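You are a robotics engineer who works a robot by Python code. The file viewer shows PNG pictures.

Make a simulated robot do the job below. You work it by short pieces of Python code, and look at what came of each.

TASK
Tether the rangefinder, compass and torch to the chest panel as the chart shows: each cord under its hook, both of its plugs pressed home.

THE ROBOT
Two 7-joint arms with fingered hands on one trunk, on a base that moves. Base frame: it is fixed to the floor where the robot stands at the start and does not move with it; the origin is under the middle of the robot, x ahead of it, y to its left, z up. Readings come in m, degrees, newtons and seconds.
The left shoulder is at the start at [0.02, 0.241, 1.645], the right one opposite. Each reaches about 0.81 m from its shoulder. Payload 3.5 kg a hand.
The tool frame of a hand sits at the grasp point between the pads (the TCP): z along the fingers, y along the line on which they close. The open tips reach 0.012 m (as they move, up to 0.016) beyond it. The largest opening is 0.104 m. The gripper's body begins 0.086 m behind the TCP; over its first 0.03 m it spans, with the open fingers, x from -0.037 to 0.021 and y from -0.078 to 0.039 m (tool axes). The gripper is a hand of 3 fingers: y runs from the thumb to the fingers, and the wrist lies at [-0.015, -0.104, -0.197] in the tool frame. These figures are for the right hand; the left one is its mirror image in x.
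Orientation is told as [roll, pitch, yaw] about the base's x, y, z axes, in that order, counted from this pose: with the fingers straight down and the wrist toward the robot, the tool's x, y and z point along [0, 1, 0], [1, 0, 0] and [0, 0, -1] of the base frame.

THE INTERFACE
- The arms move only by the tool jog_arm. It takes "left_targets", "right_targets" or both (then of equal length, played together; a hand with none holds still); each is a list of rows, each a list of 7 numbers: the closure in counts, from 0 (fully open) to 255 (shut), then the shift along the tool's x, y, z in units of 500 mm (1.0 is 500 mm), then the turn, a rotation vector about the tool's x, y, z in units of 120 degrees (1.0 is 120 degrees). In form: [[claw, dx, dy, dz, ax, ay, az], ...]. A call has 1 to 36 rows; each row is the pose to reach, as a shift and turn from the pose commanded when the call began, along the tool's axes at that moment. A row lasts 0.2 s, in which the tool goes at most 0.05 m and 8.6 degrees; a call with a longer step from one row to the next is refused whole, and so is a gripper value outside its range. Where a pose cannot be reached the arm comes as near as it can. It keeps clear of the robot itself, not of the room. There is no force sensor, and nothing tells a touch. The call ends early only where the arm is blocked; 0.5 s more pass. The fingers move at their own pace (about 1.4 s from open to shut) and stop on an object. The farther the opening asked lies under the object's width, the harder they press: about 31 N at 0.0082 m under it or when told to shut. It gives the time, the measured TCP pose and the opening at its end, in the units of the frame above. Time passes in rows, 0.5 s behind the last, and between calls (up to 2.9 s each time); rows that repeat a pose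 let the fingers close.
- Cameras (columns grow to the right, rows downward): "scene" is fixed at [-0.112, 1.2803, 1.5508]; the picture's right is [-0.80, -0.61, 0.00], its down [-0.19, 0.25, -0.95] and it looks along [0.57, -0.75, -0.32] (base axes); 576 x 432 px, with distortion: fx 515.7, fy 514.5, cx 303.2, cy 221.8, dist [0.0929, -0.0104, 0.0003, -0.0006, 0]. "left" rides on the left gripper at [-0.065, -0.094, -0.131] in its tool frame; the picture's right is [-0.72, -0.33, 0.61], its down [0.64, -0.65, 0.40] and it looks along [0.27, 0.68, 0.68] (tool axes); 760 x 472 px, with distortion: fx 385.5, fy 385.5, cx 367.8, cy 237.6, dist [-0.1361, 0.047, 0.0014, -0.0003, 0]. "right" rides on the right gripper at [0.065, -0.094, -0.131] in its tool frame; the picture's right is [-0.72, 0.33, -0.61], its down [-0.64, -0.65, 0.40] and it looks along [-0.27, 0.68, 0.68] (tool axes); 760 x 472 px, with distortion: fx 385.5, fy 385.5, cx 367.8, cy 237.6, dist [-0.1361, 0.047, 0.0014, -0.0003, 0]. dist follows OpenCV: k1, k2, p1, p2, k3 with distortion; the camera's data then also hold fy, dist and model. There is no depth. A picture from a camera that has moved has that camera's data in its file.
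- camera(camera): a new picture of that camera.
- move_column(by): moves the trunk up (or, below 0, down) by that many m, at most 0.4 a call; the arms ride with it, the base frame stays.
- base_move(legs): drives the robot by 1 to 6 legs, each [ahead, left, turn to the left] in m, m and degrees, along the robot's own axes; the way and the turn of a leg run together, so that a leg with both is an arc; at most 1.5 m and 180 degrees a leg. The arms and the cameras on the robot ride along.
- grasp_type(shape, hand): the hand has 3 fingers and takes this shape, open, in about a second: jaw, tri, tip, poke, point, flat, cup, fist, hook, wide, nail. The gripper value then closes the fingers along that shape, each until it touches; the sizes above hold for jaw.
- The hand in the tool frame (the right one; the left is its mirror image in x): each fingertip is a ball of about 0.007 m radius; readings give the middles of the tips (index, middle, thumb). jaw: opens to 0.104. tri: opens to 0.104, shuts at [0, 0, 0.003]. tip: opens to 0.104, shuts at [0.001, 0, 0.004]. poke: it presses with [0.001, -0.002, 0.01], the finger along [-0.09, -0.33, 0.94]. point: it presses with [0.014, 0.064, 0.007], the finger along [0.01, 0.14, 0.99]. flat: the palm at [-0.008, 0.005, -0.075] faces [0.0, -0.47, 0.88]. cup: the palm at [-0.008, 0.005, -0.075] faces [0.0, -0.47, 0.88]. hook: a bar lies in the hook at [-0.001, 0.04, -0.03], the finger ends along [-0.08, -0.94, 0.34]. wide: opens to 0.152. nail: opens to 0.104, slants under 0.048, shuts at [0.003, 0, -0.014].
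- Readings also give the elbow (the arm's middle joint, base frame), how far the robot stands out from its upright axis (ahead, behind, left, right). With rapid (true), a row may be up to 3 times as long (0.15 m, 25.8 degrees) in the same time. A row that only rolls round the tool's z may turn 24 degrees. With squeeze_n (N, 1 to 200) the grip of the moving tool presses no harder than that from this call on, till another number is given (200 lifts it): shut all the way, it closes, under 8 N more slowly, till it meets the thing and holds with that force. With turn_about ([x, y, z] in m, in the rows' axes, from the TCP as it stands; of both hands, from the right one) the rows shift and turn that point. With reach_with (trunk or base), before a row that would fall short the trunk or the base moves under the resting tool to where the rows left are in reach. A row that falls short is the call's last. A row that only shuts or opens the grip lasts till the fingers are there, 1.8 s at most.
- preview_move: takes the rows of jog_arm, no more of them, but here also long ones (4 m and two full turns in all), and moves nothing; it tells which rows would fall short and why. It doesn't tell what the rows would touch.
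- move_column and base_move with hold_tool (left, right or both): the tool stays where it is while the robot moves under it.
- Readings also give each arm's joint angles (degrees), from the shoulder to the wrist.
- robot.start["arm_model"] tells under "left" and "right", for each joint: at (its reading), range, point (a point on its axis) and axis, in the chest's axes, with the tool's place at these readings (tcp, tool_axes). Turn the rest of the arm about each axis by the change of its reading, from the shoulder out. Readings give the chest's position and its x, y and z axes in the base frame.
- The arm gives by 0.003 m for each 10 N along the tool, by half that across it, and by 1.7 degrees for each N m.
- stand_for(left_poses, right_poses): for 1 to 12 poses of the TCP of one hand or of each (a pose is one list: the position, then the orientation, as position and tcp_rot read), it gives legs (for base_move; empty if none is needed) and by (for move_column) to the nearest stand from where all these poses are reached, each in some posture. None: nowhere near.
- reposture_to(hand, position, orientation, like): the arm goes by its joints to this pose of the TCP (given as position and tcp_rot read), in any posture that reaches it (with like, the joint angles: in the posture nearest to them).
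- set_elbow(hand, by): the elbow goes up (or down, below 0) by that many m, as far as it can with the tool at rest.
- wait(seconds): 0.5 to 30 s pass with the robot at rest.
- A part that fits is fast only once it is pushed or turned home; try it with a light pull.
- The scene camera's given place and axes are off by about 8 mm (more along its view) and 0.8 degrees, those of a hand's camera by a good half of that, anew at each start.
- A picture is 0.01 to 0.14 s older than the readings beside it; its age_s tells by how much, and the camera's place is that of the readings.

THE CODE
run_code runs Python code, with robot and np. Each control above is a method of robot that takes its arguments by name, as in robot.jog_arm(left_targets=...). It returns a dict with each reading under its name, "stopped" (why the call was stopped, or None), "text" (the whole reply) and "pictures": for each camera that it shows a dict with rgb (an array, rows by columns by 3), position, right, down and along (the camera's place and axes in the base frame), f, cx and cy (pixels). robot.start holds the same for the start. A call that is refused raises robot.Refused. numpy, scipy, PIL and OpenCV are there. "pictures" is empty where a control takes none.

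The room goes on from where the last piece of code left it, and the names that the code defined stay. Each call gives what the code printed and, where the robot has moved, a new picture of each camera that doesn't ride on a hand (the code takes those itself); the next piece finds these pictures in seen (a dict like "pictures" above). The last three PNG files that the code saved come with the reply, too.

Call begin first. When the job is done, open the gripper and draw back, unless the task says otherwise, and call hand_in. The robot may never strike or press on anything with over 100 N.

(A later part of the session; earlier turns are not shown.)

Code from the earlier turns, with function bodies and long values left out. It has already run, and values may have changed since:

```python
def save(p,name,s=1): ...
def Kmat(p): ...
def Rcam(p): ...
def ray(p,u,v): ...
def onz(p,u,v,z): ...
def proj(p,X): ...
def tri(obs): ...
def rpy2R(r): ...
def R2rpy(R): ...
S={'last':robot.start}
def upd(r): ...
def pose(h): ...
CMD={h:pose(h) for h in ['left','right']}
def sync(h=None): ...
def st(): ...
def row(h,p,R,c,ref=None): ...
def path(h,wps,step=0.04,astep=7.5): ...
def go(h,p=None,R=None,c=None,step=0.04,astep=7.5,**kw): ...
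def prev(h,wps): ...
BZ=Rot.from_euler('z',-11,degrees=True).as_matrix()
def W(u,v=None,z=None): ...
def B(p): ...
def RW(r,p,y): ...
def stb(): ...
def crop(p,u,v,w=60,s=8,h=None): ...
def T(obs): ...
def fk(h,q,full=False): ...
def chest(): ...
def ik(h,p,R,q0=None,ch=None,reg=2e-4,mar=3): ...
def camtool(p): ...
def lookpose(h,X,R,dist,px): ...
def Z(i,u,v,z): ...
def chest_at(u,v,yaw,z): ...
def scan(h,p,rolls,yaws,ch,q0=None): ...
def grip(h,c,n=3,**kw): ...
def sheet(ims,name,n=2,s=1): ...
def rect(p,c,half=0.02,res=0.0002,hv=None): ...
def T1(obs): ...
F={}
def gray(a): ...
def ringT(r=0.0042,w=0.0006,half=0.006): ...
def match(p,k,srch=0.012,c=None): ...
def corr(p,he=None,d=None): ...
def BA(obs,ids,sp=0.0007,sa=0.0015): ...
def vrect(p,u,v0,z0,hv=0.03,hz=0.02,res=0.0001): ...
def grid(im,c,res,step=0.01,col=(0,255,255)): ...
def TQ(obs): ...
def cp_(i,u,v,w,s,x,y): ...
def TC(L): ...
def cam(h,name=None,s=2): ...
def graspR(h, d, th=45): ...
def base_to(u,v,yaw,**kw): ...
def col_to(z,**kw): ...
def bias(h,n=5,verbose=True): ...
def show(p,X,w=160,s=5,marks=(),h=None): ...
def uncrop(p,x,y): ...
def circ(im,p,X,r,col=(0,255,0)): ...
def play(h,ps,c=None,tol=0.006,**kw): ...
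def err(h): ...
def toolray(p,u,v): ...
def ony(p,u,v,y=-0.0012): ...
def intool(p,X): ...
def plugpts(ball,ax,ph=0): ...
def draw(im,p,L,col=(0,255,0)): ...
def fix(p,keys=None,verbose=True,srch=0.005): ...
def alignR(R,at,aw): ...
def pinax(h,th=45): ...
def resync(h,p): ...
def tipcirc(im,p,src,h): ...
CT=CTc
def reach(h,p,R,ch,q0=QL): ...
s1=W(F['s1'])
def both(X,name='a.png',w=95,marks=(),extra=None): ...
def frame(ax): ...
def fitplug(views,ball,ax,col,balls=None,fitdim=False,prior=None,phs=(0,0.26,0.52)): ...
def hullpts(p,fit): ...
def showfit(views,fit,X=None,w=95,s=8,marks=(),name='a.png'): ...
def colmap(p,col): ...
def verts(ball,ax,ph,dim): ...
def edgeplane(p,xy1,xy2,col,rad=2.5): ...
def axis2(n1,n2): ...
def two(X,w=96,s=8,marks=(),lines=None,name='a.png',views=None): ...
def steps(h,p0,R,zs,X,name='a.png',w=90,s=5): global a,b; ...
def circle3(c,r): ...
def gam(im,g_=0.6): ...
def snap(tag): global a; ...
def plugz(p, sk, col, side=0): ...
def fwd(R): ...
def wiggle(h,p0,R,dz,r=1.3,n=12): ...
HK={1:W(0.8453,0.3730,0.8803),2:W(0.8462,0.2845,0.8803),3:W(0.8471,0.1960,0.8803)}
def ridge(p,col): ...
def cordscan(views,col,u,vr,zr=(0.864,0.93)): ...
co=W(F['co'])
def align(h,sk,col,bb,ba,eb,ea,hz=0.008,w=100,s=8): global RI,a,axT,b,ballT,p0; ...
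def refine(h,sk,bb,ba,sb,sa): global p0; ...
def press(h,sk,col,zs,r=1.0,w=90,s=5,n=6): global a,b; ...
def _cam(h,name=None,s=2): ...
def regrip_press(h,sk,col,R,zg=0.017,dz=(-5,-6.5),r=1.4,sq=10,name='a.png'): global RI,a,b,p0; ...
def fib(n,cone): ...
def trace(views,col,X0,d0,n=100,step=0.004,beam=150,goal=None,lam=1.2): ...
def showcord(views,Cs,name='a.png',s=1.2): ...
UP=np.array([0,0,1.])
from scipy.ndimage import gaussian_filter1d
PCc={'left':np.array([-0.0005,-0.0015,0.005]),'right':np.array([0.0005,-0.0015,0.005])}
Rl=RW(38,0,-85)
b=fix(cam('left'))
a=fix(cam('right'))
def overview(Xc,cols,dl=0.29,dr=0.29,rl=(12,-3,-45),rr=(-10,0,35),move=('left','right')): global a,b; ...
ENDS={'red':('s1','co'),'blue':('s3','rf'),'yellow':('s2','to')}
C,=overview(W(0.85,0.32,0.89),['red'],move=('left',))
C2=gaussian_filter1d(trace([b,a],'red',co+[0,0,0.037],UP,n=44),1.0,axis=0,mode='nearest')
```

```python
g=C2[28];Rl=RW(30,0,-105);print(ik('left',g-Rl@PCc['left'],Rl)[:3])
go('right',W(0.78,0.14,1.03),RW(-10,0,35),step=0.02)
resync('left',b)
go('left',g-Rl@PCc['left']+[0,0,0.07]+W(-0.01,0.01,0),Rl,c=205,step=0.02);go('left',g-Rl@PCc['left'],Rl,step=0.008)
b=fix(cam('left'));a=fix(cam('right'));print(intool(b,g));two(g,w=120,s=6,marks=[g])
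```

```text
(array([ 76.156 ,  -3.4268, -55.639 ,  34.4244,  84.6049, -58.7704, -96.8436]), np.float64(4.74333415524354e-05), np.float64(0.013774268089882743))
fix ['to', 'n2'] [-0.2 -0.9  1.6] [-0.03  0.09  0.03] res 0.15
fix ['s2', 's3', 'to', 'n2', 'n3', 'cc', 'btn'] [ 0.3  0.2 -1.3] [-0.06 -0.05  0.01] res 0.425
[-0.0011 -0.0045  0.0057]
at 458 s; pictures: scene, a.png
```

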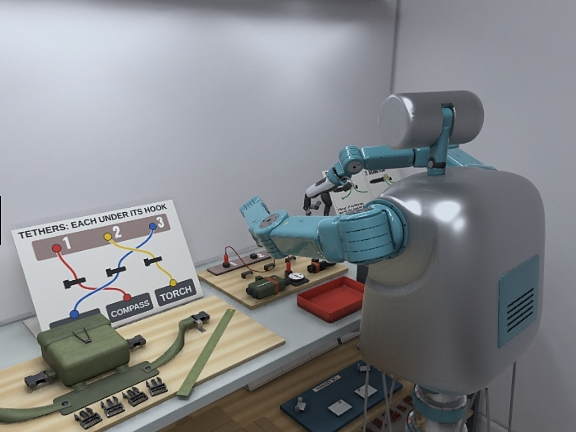

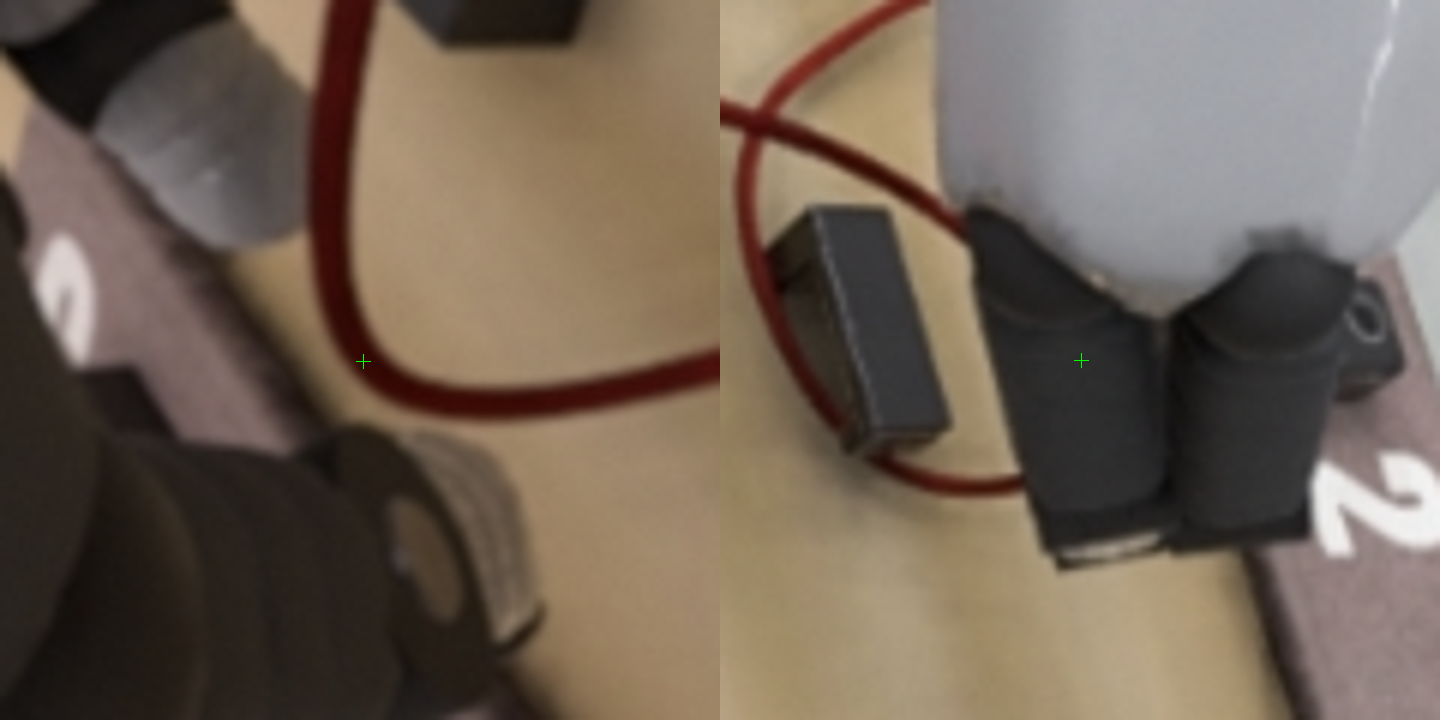

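```python
grip('left',255,4,squeeze_n=8);ims=[]
def cgo(h,pt,rp,**kw):
    R=RW(*rp);return go(h,W(*pt)-R@PCc[h],R,**{**dict(step=0.006,astep=4),**kw})
for pt,rp in [((0.825,0.25,0.925),(28,0,-100)),((0.83,0.31,0.945),(25,0,-75)),((0.805,0.365,0.93),(20,0,-40))]:
    cgo('left',pt,rp);a=cam('right');ims.append(show(a,W(0.84,0.32,0.89),220,3))
save(np.hstack(ims),'a.png')
```

```text
left gap 0.0003 [[-0.0011, 0.0039, 0.0041], [0.0078, -0.0035, -0.053], [-0.0001, -0.0092, 0.004]]
at 467 s; pictures: scene, a.png
```

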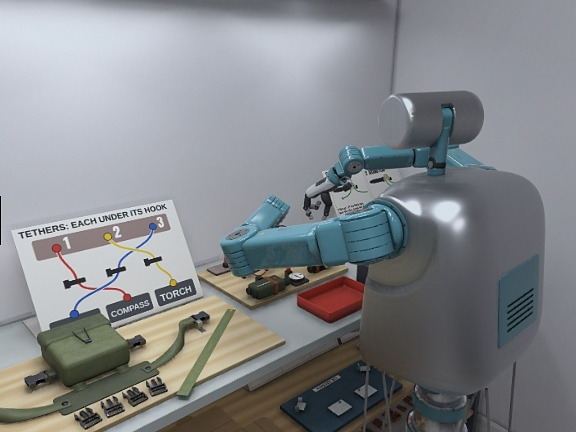

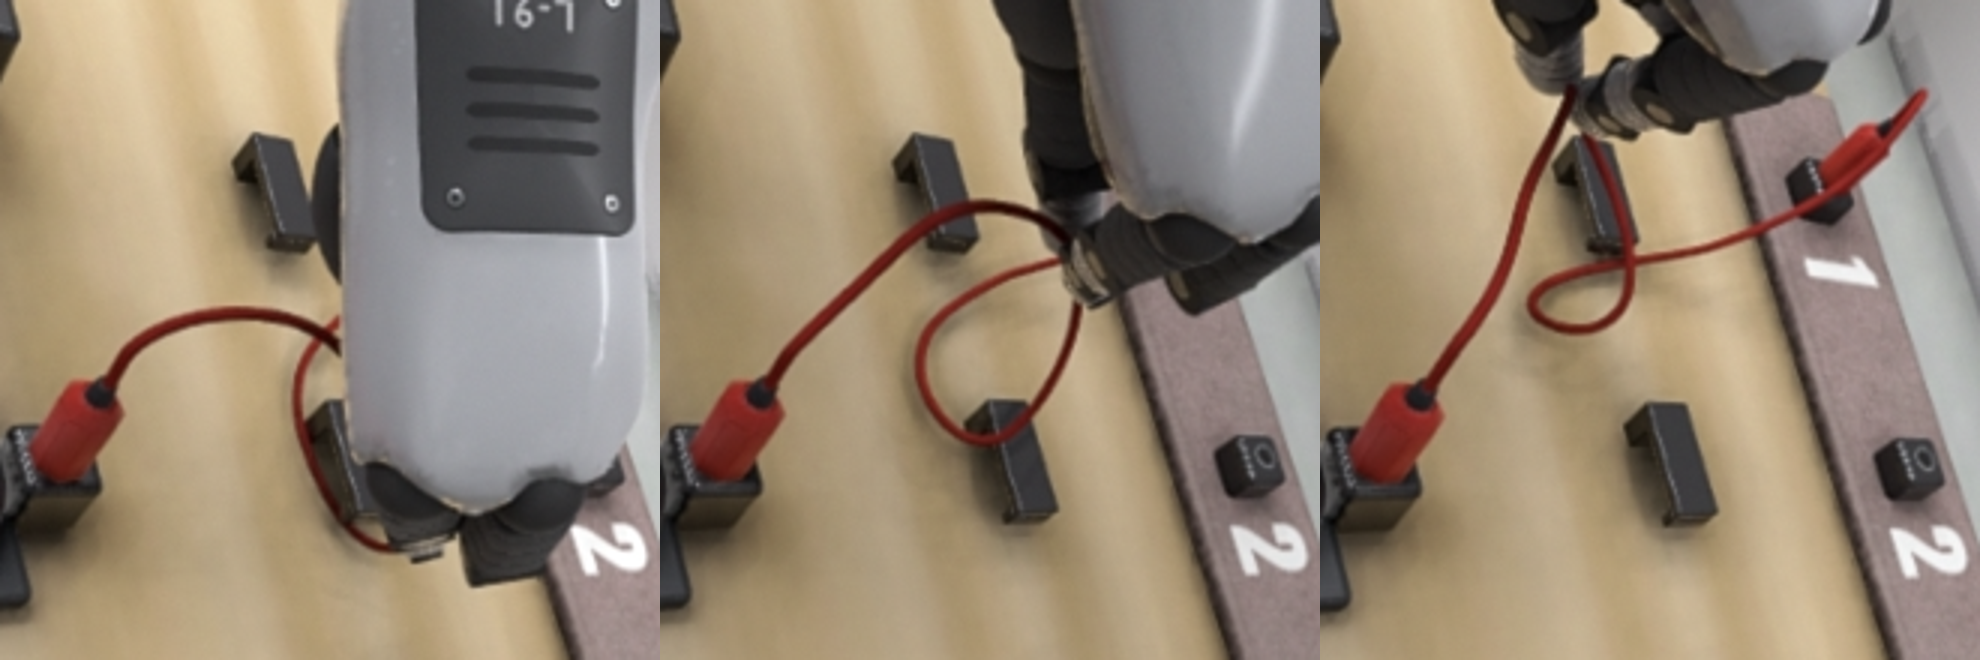

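```python
cgo('left',(0.785,0.378,0.925),(20,0,-60))
a1=fix(cam('right'),verbose=False)
Rv=RW(0,-10,30);go('right',lookpose('right',W(0.85,0.35,0.88),Rv,0.27,(200,120)),Rv,step=0.02);print(B(CMD['right'][0]),B(a1['position']))
a=fix(cam('right'),verbose=False);b=fix(cam('left'),verbose=False);print(B(a['position']))
C=gaussian_filter1d(trace([a1,a,b],'red',s1+[0,0,0.037],UP,n=68),1.0,axis=0,mode='nearest');showcord([b,a],[C]);print(np.c_[np.arange(len(C)),C@BZ][20::3].round(3))
```

```text
[0.8301 0.1952 0.9302] [0.6518 0.1572 1.1477]
[0.6966 0.1943 1.0424]
[[20.     0.884  0.35   0.94 ]
 [23.     0.875  0.341  0.94 ]
 [26.     0.866  0.335  0.943]
 [29.     0.858  0.328  0.949]
 [32.     0.852  0.323  0.958]
 [35.     0.847  0.319  0.968]
 [38.     0.841  0.314  0.977]
 [41.     0.833  0.308  0.983]
 [44.     0.824  0.301  0.987]
 [47.     0.816  0.294  0.991]
 [50.     0.807  0.287  0.995]
 [53.     0.798  0.279  0.998]
 [56.     0.789  0.272  1.002]
 [59.     0.781  0.265  1.005]
 [62.     0.771  0.257  1.007]
 [65.     0.763  0.249  1.009]
 [68.     0.755  0.242  1.011]]
at 470 s; pictures: scene, a.png
```

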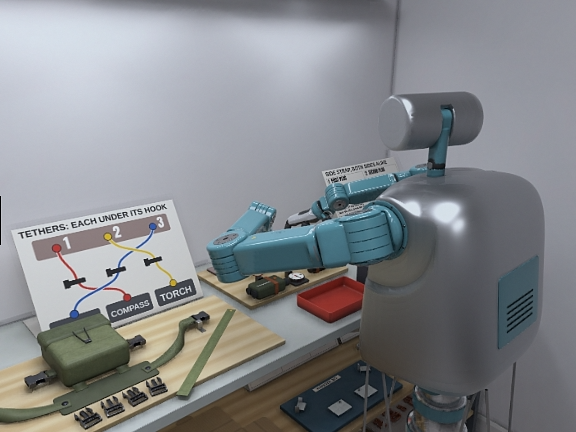

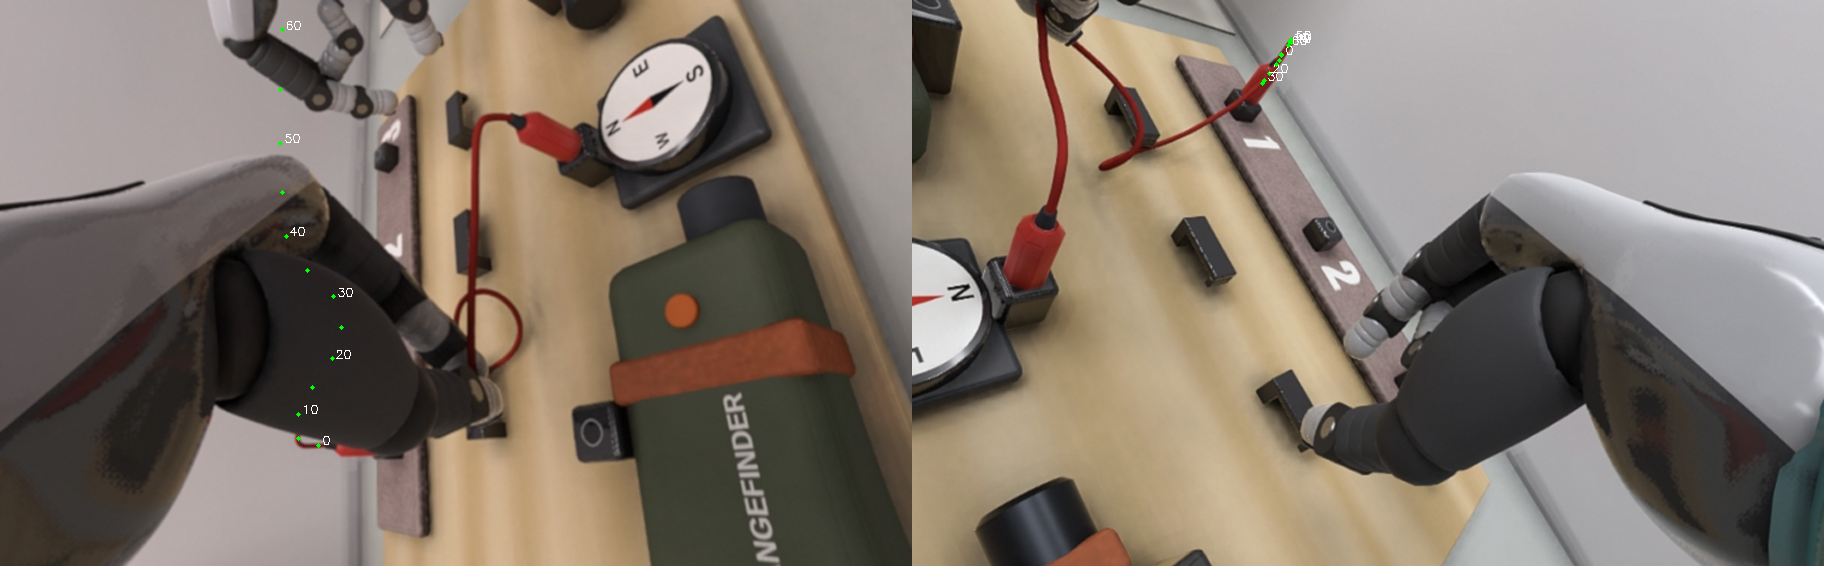

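```python
grip('left',200,4)
go('left',CMD['left'][0]+W(-0.005,0.01,0.06),None,step=0.01)
go('right',W(0.80,0.18,1.0),RW(-10,0,35),step=0.02)
C,=overview(W(0.84,0.32,0.89),['red']);print(len(C));print(np.c_[np.arange(len(C)),C@BZ][::6].round(3))
```

```text
left gap 0.0252 [[0.0007, 0.0188, 0.0036], [0.0097, -0.0034, -0.047], [-0.0002, -0.0194, 0.0033]]
116
[[  0.      0.933   0.391   0.928]
 [  6.      0.92    0.384   0.943]
 [ 12.      0.904   0.375   0.933]
 [ 18.      0.901   0.37    0.91 ]
 [ 24.      0.888   0.37    0.892]
 [ 30.      0.867   0.37    0.881]
 [ 36.      0.849   0.373   0.887]
 [ 42.      0.85    0.376   0.91 ]
 [ 48.      0.861   0.378   0.931]
 [ 54.      0.882   0.377   0.94 ]
 [ 60.      0.899   0.373   0.927]
 [ 66.      0.896   0.369   0.905]
 [ 72.      0.878   0.369   0.891]
 [ 78.      0.857   0.369   0.881]
 [ 84.      0.846   0.359   0.898]
 [ 90.      0.852   0.352   0.92 ]
 [ 96.      0.86    0.347   0.941]
 [102.      0.856   0.343   0.964]
 [108.      0.842   0.338   0.982]
 [114.      0.826   0.327   0.995]]
at 477 s; pictures: scene, a.png
```

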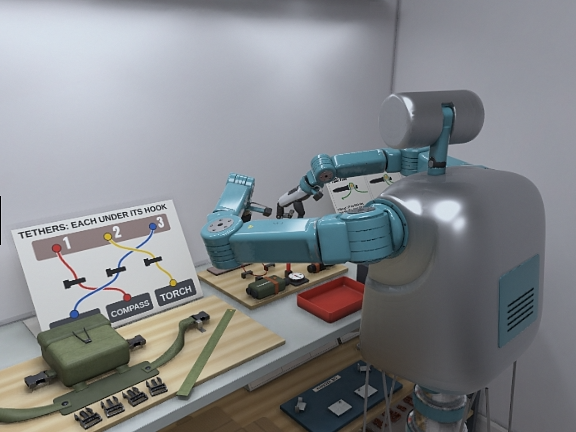

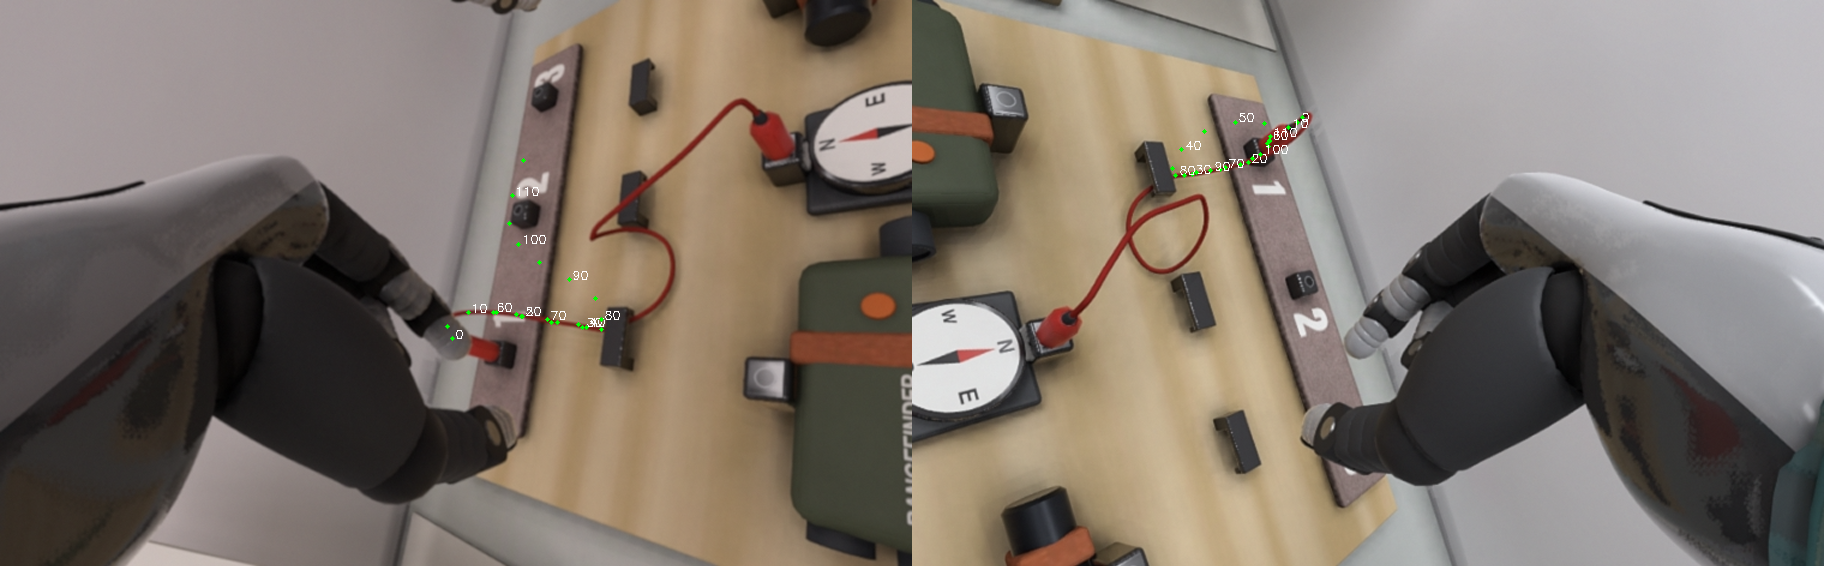

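```python
print(PCc, HK, ENDS)
b=cam('left'); a=cam('right')
from PIL import Image
Image.fromarray(b['rgb']).resize((1520,944),Image.LANCZOS).save('/tmp/l.png')
Image.fromarray(a['rgb']).resize((1520,944),Image.LANCZOS).save('/tmp/r.png')
print(stb())
```

```text
{'left': array([-0.0005, -0.0015,  0.005 ]), 'right': array([ 0.0005, -0.0015,  0.005 ])} {1: array([0.9009, 0.2049, 0.8803]), 2: array([0.8849, 0.1178, 0.8803]), 3: array([0.8689, 0.0308, 0.8803])} {'red': ('s1', 'co'), 'blue': ('s3', 'rf'), 'yellow': ('s2', 'to')}
left B [0.8146 0.4202 1.0119] [ 12.   -3.2 -44.9] gap 0.0252 tip q [83.1, 30.2, -70.0, 83.5, 63.6, -61.3, 0.6] elb [0.504 0.666 1.154]
right B [0.8122 0.2211 1.0102] [-10.   -0.2  34.9] gap 0.0265 tip q [101.8, 25.9, -98.0, 84.5, 67.3, -56.3, 32.1] elb [ 0.555 -0.05   1.229]
t 476.6 base [0.1947 0.2778] 2.8 chest [0.2375 0.283  1.2122] [0.9821, -0.1435, -0.1217] [-0.305, 0.449] [0.666, 0.24, 0.443, 0.415]
None
at 477 s; pictures: l.png, r.png
```

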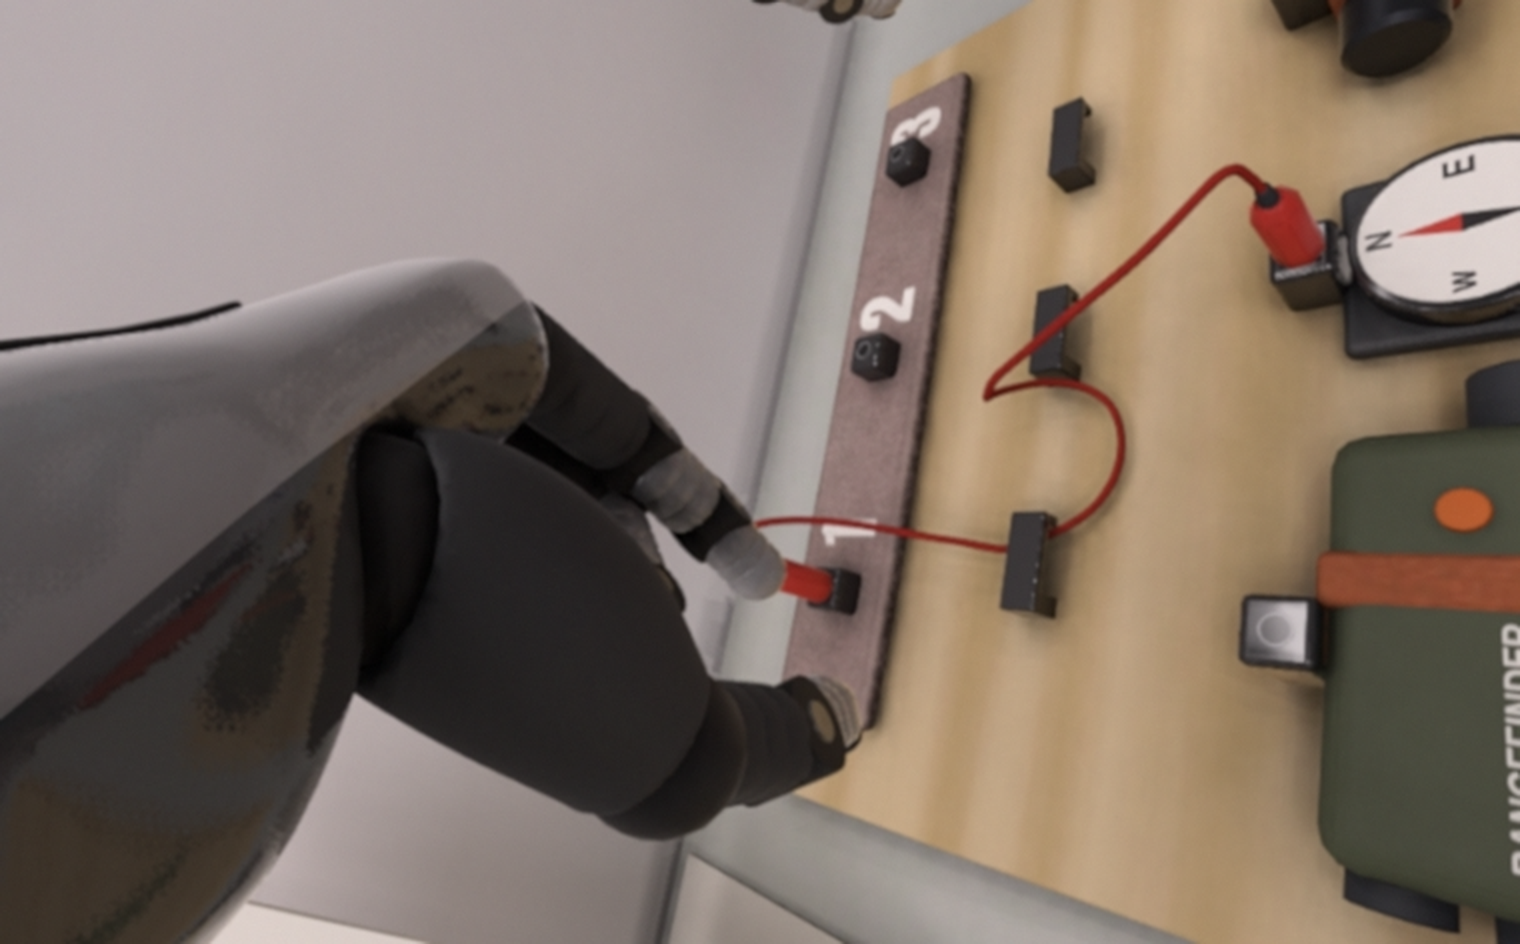

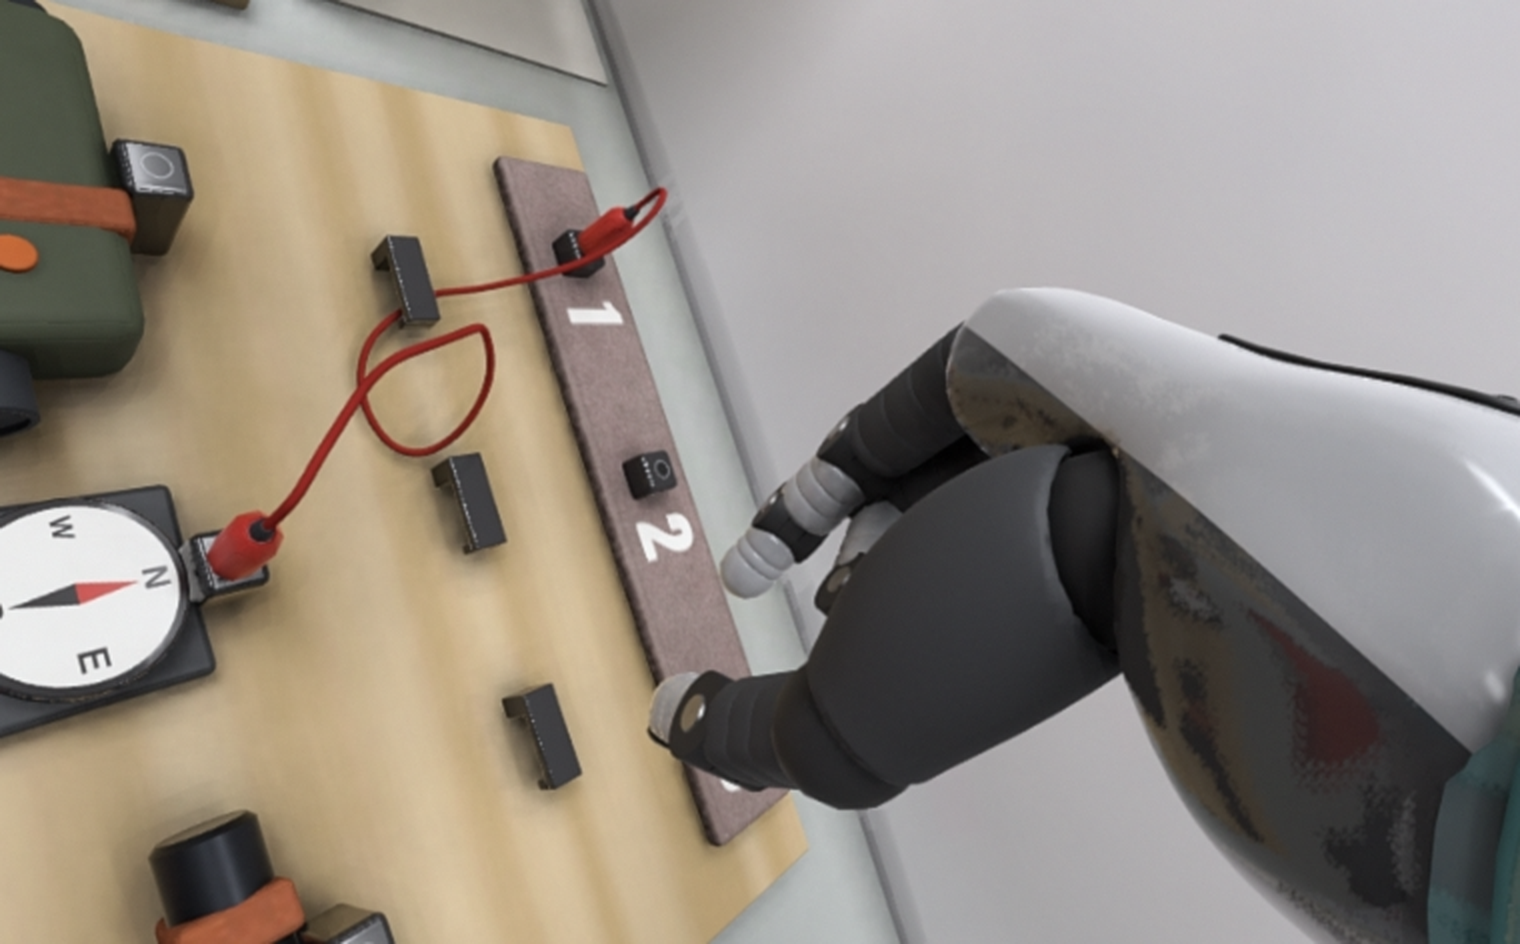

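```python
b=fix(cam('left'));a=fix(cam('right'))
for u in [0.875,0.865,0.858,0.834,0.828]:
    print(u,cordscan([b,a],'red',u,(0.33,0.40),(0.862,0.90)))
two(HK[1],w=90,s=8)
# can the right hand look low along +u at hook 1?
for rp in [(-30,-40,60),(-45,-20,60),(-45,0,55),(-35,-30,50),(-20,-35,30)]:
    R=RW(*rp);p=lookpose('right',HK[1],R,0.2,(220,200));q,e1,e2,pts=ik('right',p,R);c=p+R@CT['right'][0]
    print(rp,B(p).round(3),'cam',B(c).round(3),round(e1,4),round(e2,1))
```

```text
fix ['s2', 'n2', 'n3', 'btn'] [-0.6  1.   1.1] [ 0.01 -0.03  0.08] res 0.15
fix ['s2', 'n1', 'n2', 'cc'] [ 0.9  1.3 -1.1] [ 0.02  0.01 -0.01] res 0.175
0.875 (array([0.875 , 0.369 , 0.8865]), 1.058)
0.865 (array([0.865 , 0.3695, 0.881 ]), 1.087)
0.858 (array([0.858 , 0.37  , 0.8775]), 1.151)
0.834 (array([0.834, 0.36 , 0.871]), 1.603)
0.828 (array([0.828 , 0.3545, 0.869 ]), 1.556)
(-30, -40, 60) [0.86  0.293 0.918] cam [0.693 0.249 0.918] 0.0 0.0
(-45, -20, 60) [0.849 0.314 0.947] cam [0.678 0.294 0.957] 0.0 0.0
(-45, 0, 55) [0.859 0.335 0.96 ] cam [0.693 0.338 1.005] 0.0 0.0
(-35, -30, 50) [0.845 0.3   0.932] cam [0.673 0.295 0.944] 0.0 0.0
(-20, -35, 30) [0.832 0.292 0.915] cam [0.663 0.317 0.942] 0.0 0.0
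at 477 s; pictures: a.png
```

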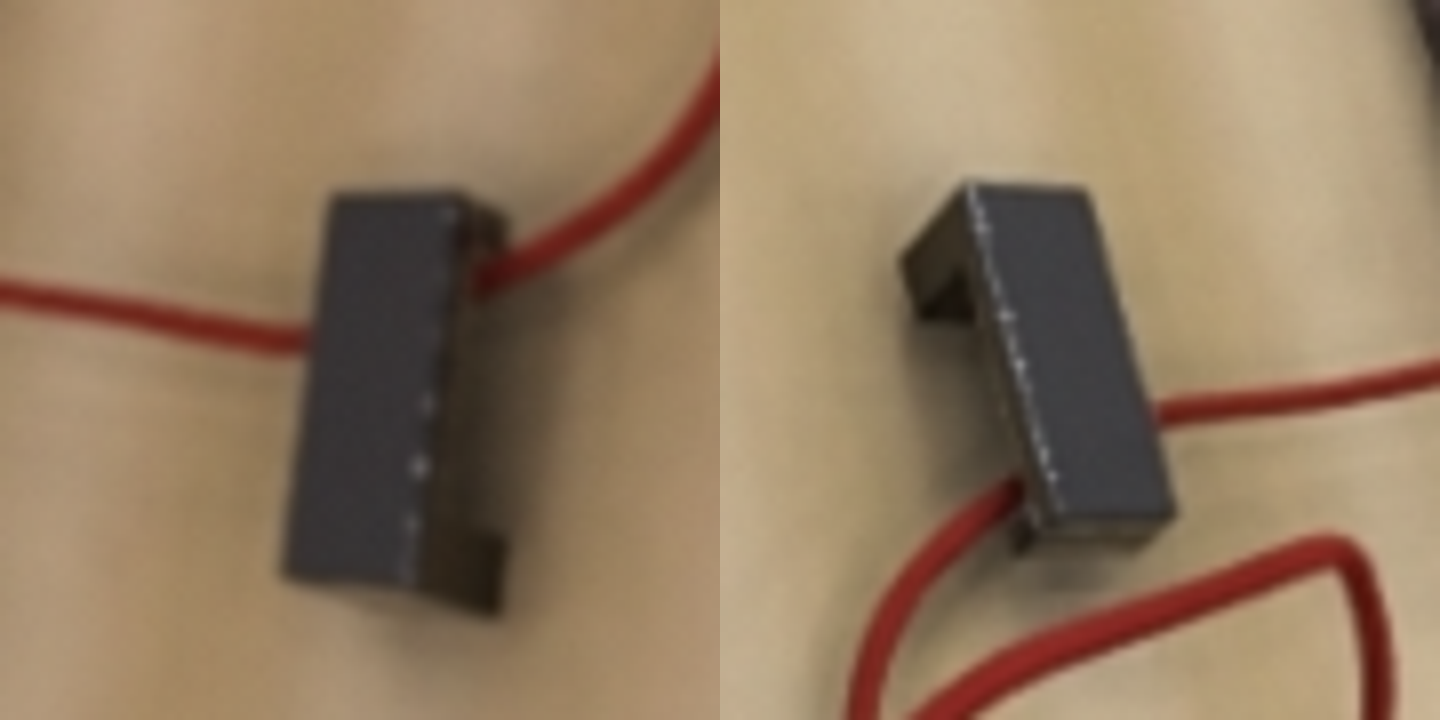

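```python
go('left',W(0.70,0.47,1.08),RW(12,-3,-45))
go('right',W(0.68,0.18,1.08),RW(0,0,25))
col_to(1.31)
base_to(0.19,0.12,10)
stb()
d=np.array([-0.17,0.985,0]);Rg=graspR('right',d,90);print(R2rpy(BZ.T@Rg))
for X in [(0.712,-0.101,0.866),(0.670,-0.109,0.866),(0.69,-0.10,0.97)]:
    q,e1,e2,pts=ik('right',W(X),Rg);print(X,q.round(0),round(e1,4),B(pts[3]).round(3))
```

```text
left B [0.668  0.3705 1.1713] [ 12.1  -3.2 -37.8] gap 0.0252 tip q [69.9, 42.6, -49.1, 110.2, 63.7, -79.9, 4.7] elb [0.38  0.59  1.235]
right B [0.6832 0.0816 1.1728] [ 0.  -0.4 32.4] gap 0.0265 tip q [80.5, 40.7, -62.5, 115.7, 61.6, -85.7, 45.6] elb [ 0.541 -0.24   1.271]
t 483.4 base [0.1929 0.1234] 10.0 chest [0.2102 0.1264 1.3121] [0.9981, -0.0196, -0.0584] [-0.406, 0.348] [0.553, 0.24, 0.504, 0.49]
[0.     0.     9.7921]
(0.712, -0.101, 0.866) [ 42.  57. -71.  99.  25. -46.  61.] 0.0 [ 0.434 -0.321  1.172]
(0.67, -0.109, 0.866) [ 39.  63. -72. 108.  19. -47.  69.] 0.0 [ 0.415 -0.341  1.183]
(0.69, -0.1, 0.97) [ 53.  68. -72. 118.  35. -58.  62.] 0.0 [ 0.428 -0.353  1.228]
at 483 s; pictures: scene
```

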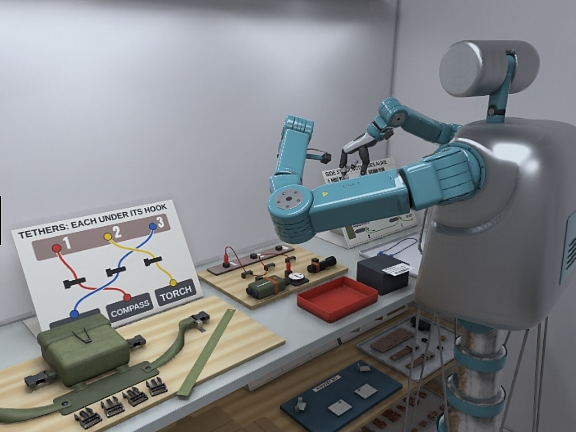

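```python
go('right',W(0.70,-0.10,1.05),Rg,c=190)
go('right',W(0.715,-0.105,0.96),Rg)
a1=cam('right')
go('right',W(0.712,-0.101,0.905),Rg,step=0.02)
a=cam('right')
Xb=W(0.7083,-0.0805,0.8595);Xb2=W(0.6666,-0.0881,0.8595)
save(np.vstack([np.hstack([a1['rgb'],a['rgb']]),np.hstack([show(a1,Xb,95,8,[Xb,Xb2]),show(a,Xb,95,8,[Xb,Xb2])])]),'a.png')
stb()
```

```text
left B [0.6682 0.3722 1.1722] [ 12.1  -3.2 -37.7] gap 0.0252 tip q [69.8, 42.6, -49.1, 110.1, 63.6, -79.9, 4.7] elb [0.375 0.59  1.233]
right B [ 0.713  -0.0999  0.9069] [-0.1  0.4 10.2] gap 0.027 tip q [45.6, 60.1, -69.5, 104.2, 30.5, -51.1, 58.5] elb [ 0.434 -0.333  1.188]
t 487.2 base [0.1928 0.1234] 10.0 chest [0.2098 0.1272 1.3128] [0.9981, -0.0194, -0.0583] [-0.406, 0.348] [0.553, 0.24, 0.505, 0.56]
at 487 s; pictures: scene, a.png
```

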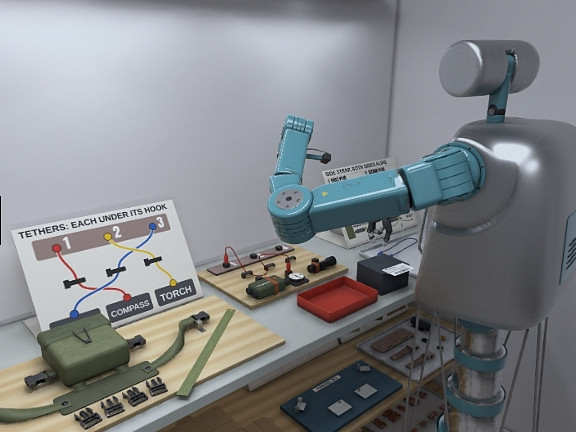

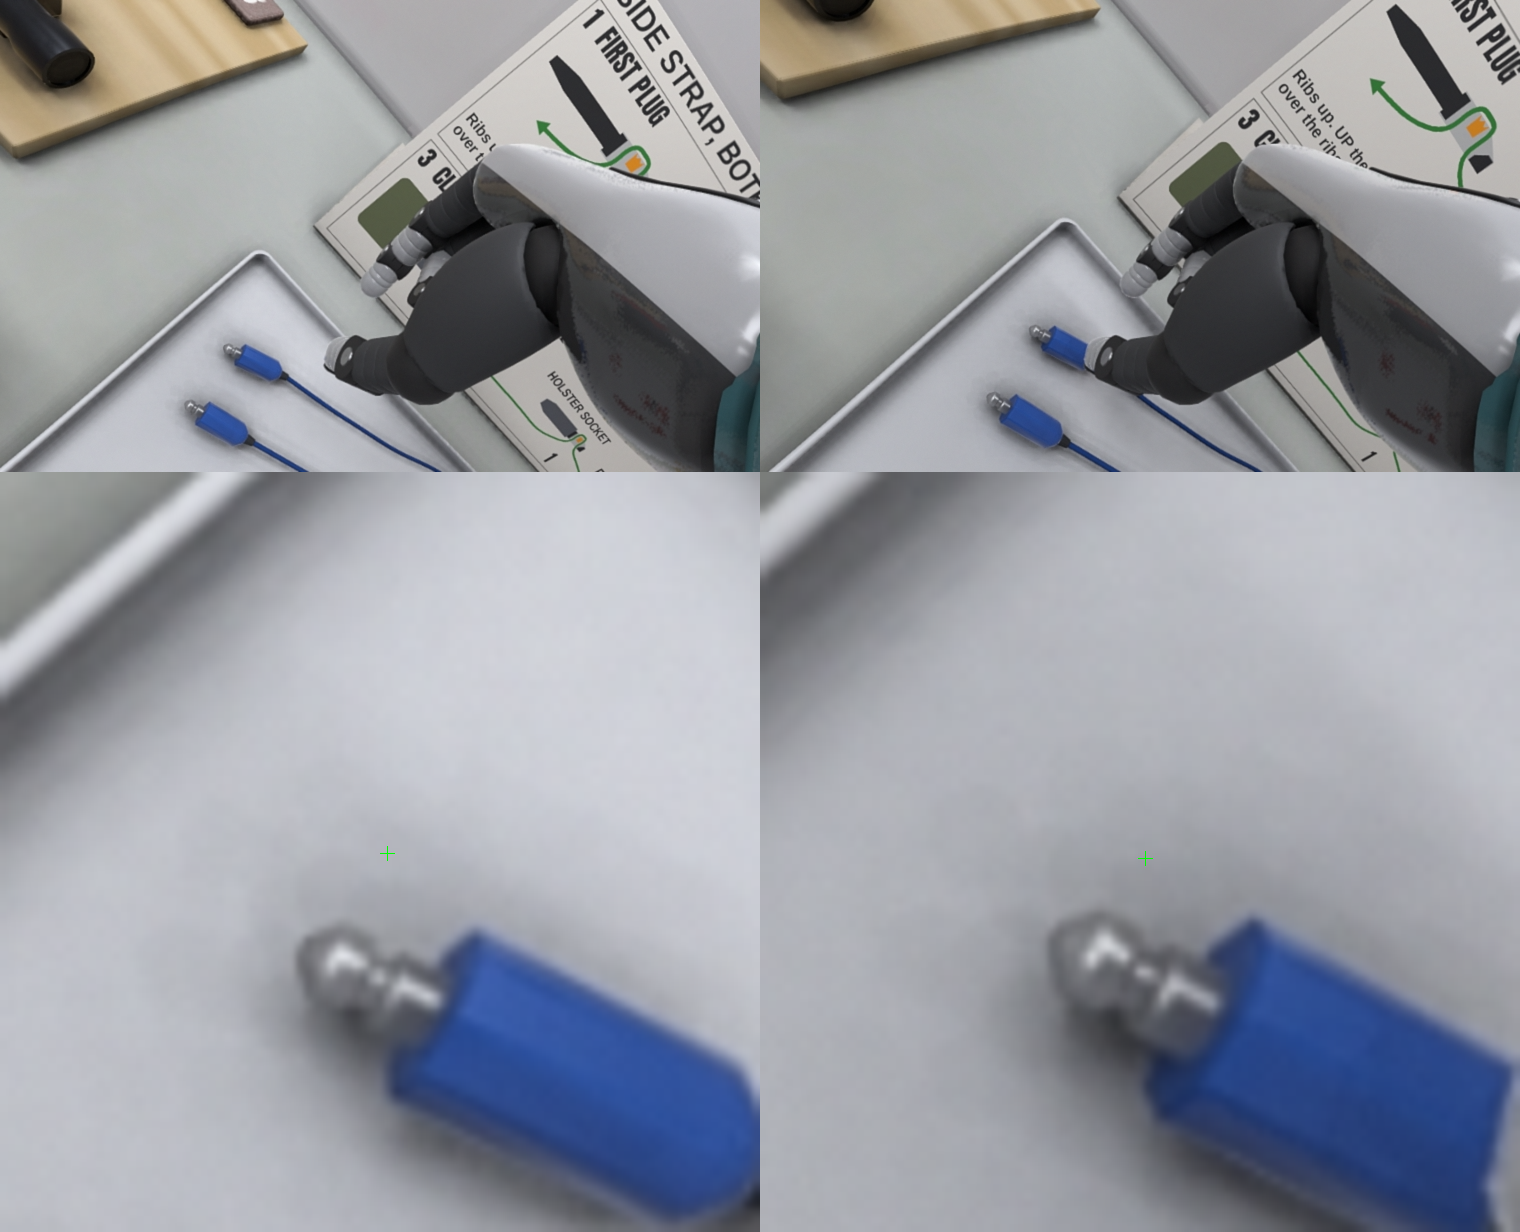

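```python
o1=uncrop(a1,340,968-472+472-472);o2=uncrop(a,1096-760,960-472)
X,e=tri([o1,o2]);print(B(X),e)
print(B(onz(*o1,0.8595)),B(onz(*o2,0.8595)))
c0=B(onz(*o1,0.8595));c0[1]-=0.018
sheet([grid(rect(p,c0,0.03,0.0001,0.035),c0,0.0001) for p in (a1,a)],'a.png')
```

```text
[ 0.6977 -0.0825  0.865 ] [0.001 0.001]
[ 0.6994 -0.084   0.8595] [ 0.7009 -0.0825  0.8595]
at 487 s; pictures: a.png
```

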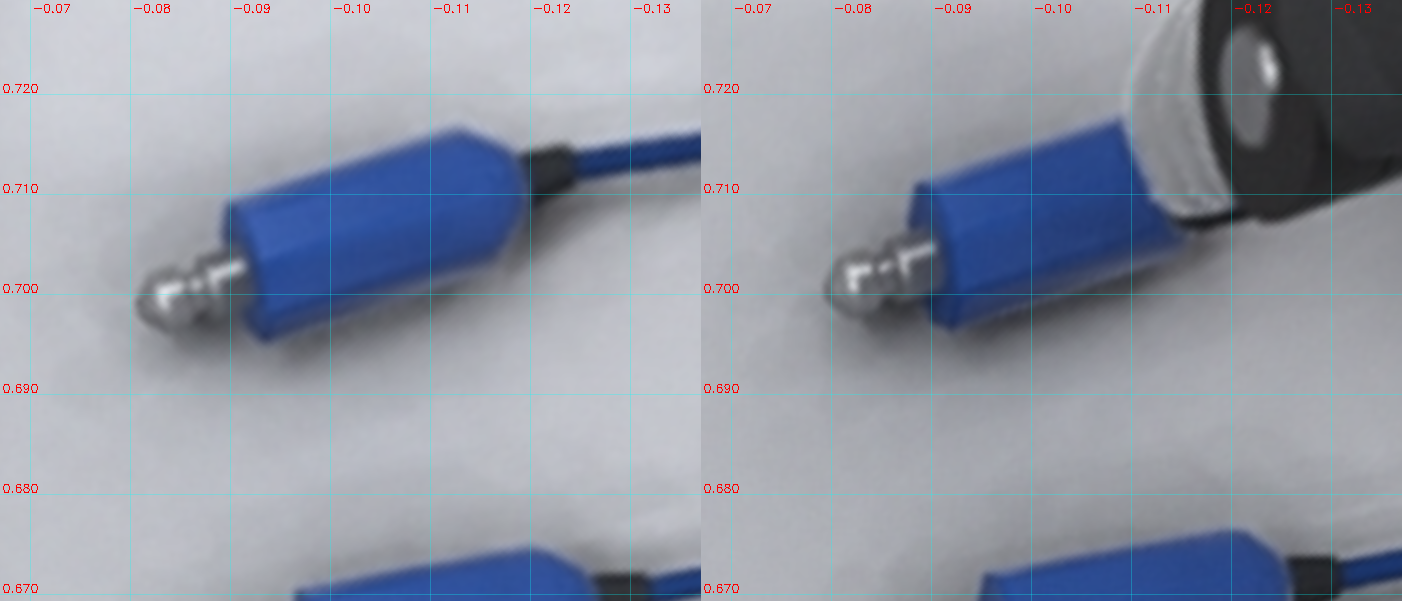

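```python
d=np.array([-0.33,0.944,0]);d/=np.linalg.norm(d);Rg=graspR('right',d,90)
ball=np.array([0.7003,-0.0832,0.8595]);pp=ball-0.021*d;pc=np.array([0,-0.0018,0.0])
go('right',W(pp[0],pp[1],0.876)-Rg@pc,Rg,step=0.01,astep=4)
a=cam('right');im=show(a,W(pp),110,8,[W(ball)]);draw(im,a,plugpts(W(ball),W(d)));save(im,'a.png');print(err('right'),S['last']['right_fingertips'])
```

```text
[-0.5  0.5 -0.6] [[0.0004, 0.0206, 0.004], [-0.0085, -0.003, -0.0474], [-0.0003, -0.0213, 0.0024]]
at 489 s; pictures: scene, a.png
```

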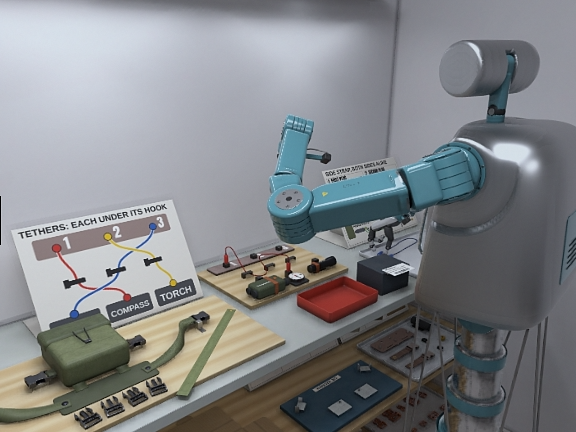

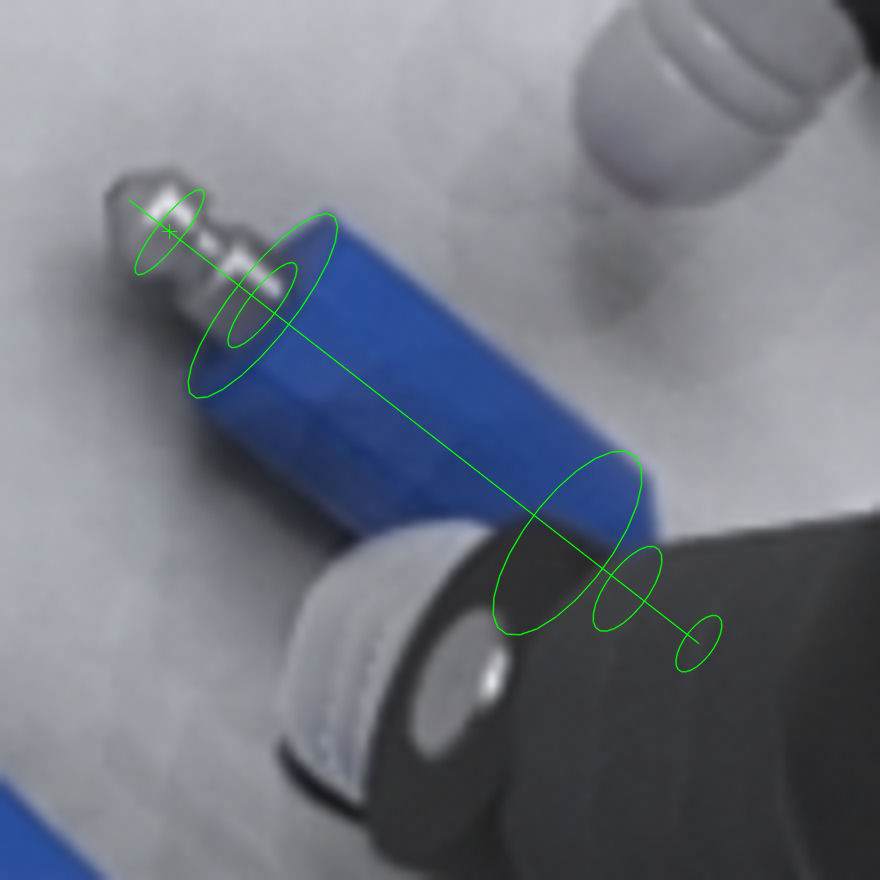

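```python
go('right',W(pp[0],pp[1],0.866)-Rg@pc,Rg,step=0.004);print(err('right'))
a0=cam('right')
grip('right',255,5,squeeze_n=5)
a1=cam('right')
go('right',CMD['right'][0]+[0,0,0.02],None,step=0.005)
a=cam('right');print(S['last']['right_finger_gap'],S['last']['right_fingertips'])
sheet([show(p,p['tcp'][0],120,4) for p in (a0,a1,a)],'a.png',3)
```

```text
[-0.9  0.2  0.6]
right gap 0.0106 [[0.0004, 0.0129, 0.0046], [-0.0092, -0.0031, -0.0506], [-0.0009, -0.0119, 0.0033]]
0.0096 [[0.0004, 0.0129, 0.0046], [-0.0089, -0.0032, -0.0565], [-0.0001, -0.0121, 0.003]]
at 493 s; pictures: scene, a.png
```

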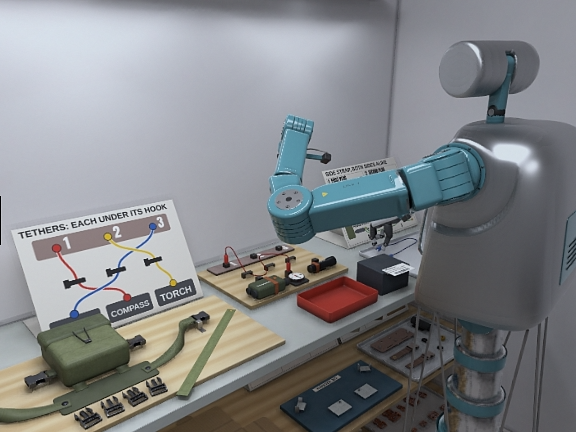

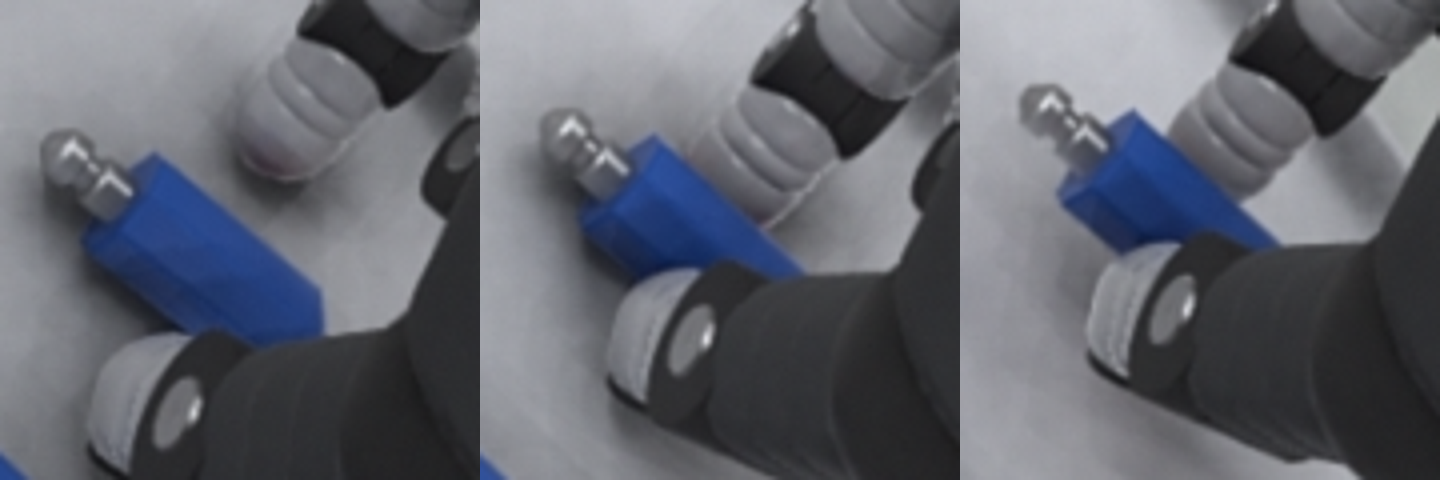

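```python
go('right',W(0.69,-0.11,1.0),None,step=0.015)
a0=cam('right')
col_to(1.6)
a1=cam('right');stb()
save(np.hstack([a0['rgb'],a1['rgb']]),'a.png')
```

```text
left B [0.6683 0.373  1.4603] [ 12.1  -3.2 -37.8] gap 0.0252 tip q [63.7, 37.3, -43.2, 104.6, 60.6, -83.2, -0.7] elb [0.371 0.566 1.508]
right B [ 0.6897 -0.1097  1.2861] [-0.   0.1 19.5] gap 0.0097 tip q [36.4, 65.1, -47.3, 113.1, 48.1, -59.2, 35.8] elb [ 0.396 -0.352  1.495]
t 499.4 base [0.1928 0.1234] 10.0 chest [0.1897 0.1222 1.599 ] [0.9998, -0.0194, -0.0011] [-0.695, 0.059] [0.553, 0.24, 0.484, 0.58]
at 500 s; pictures: scene, a.png
```

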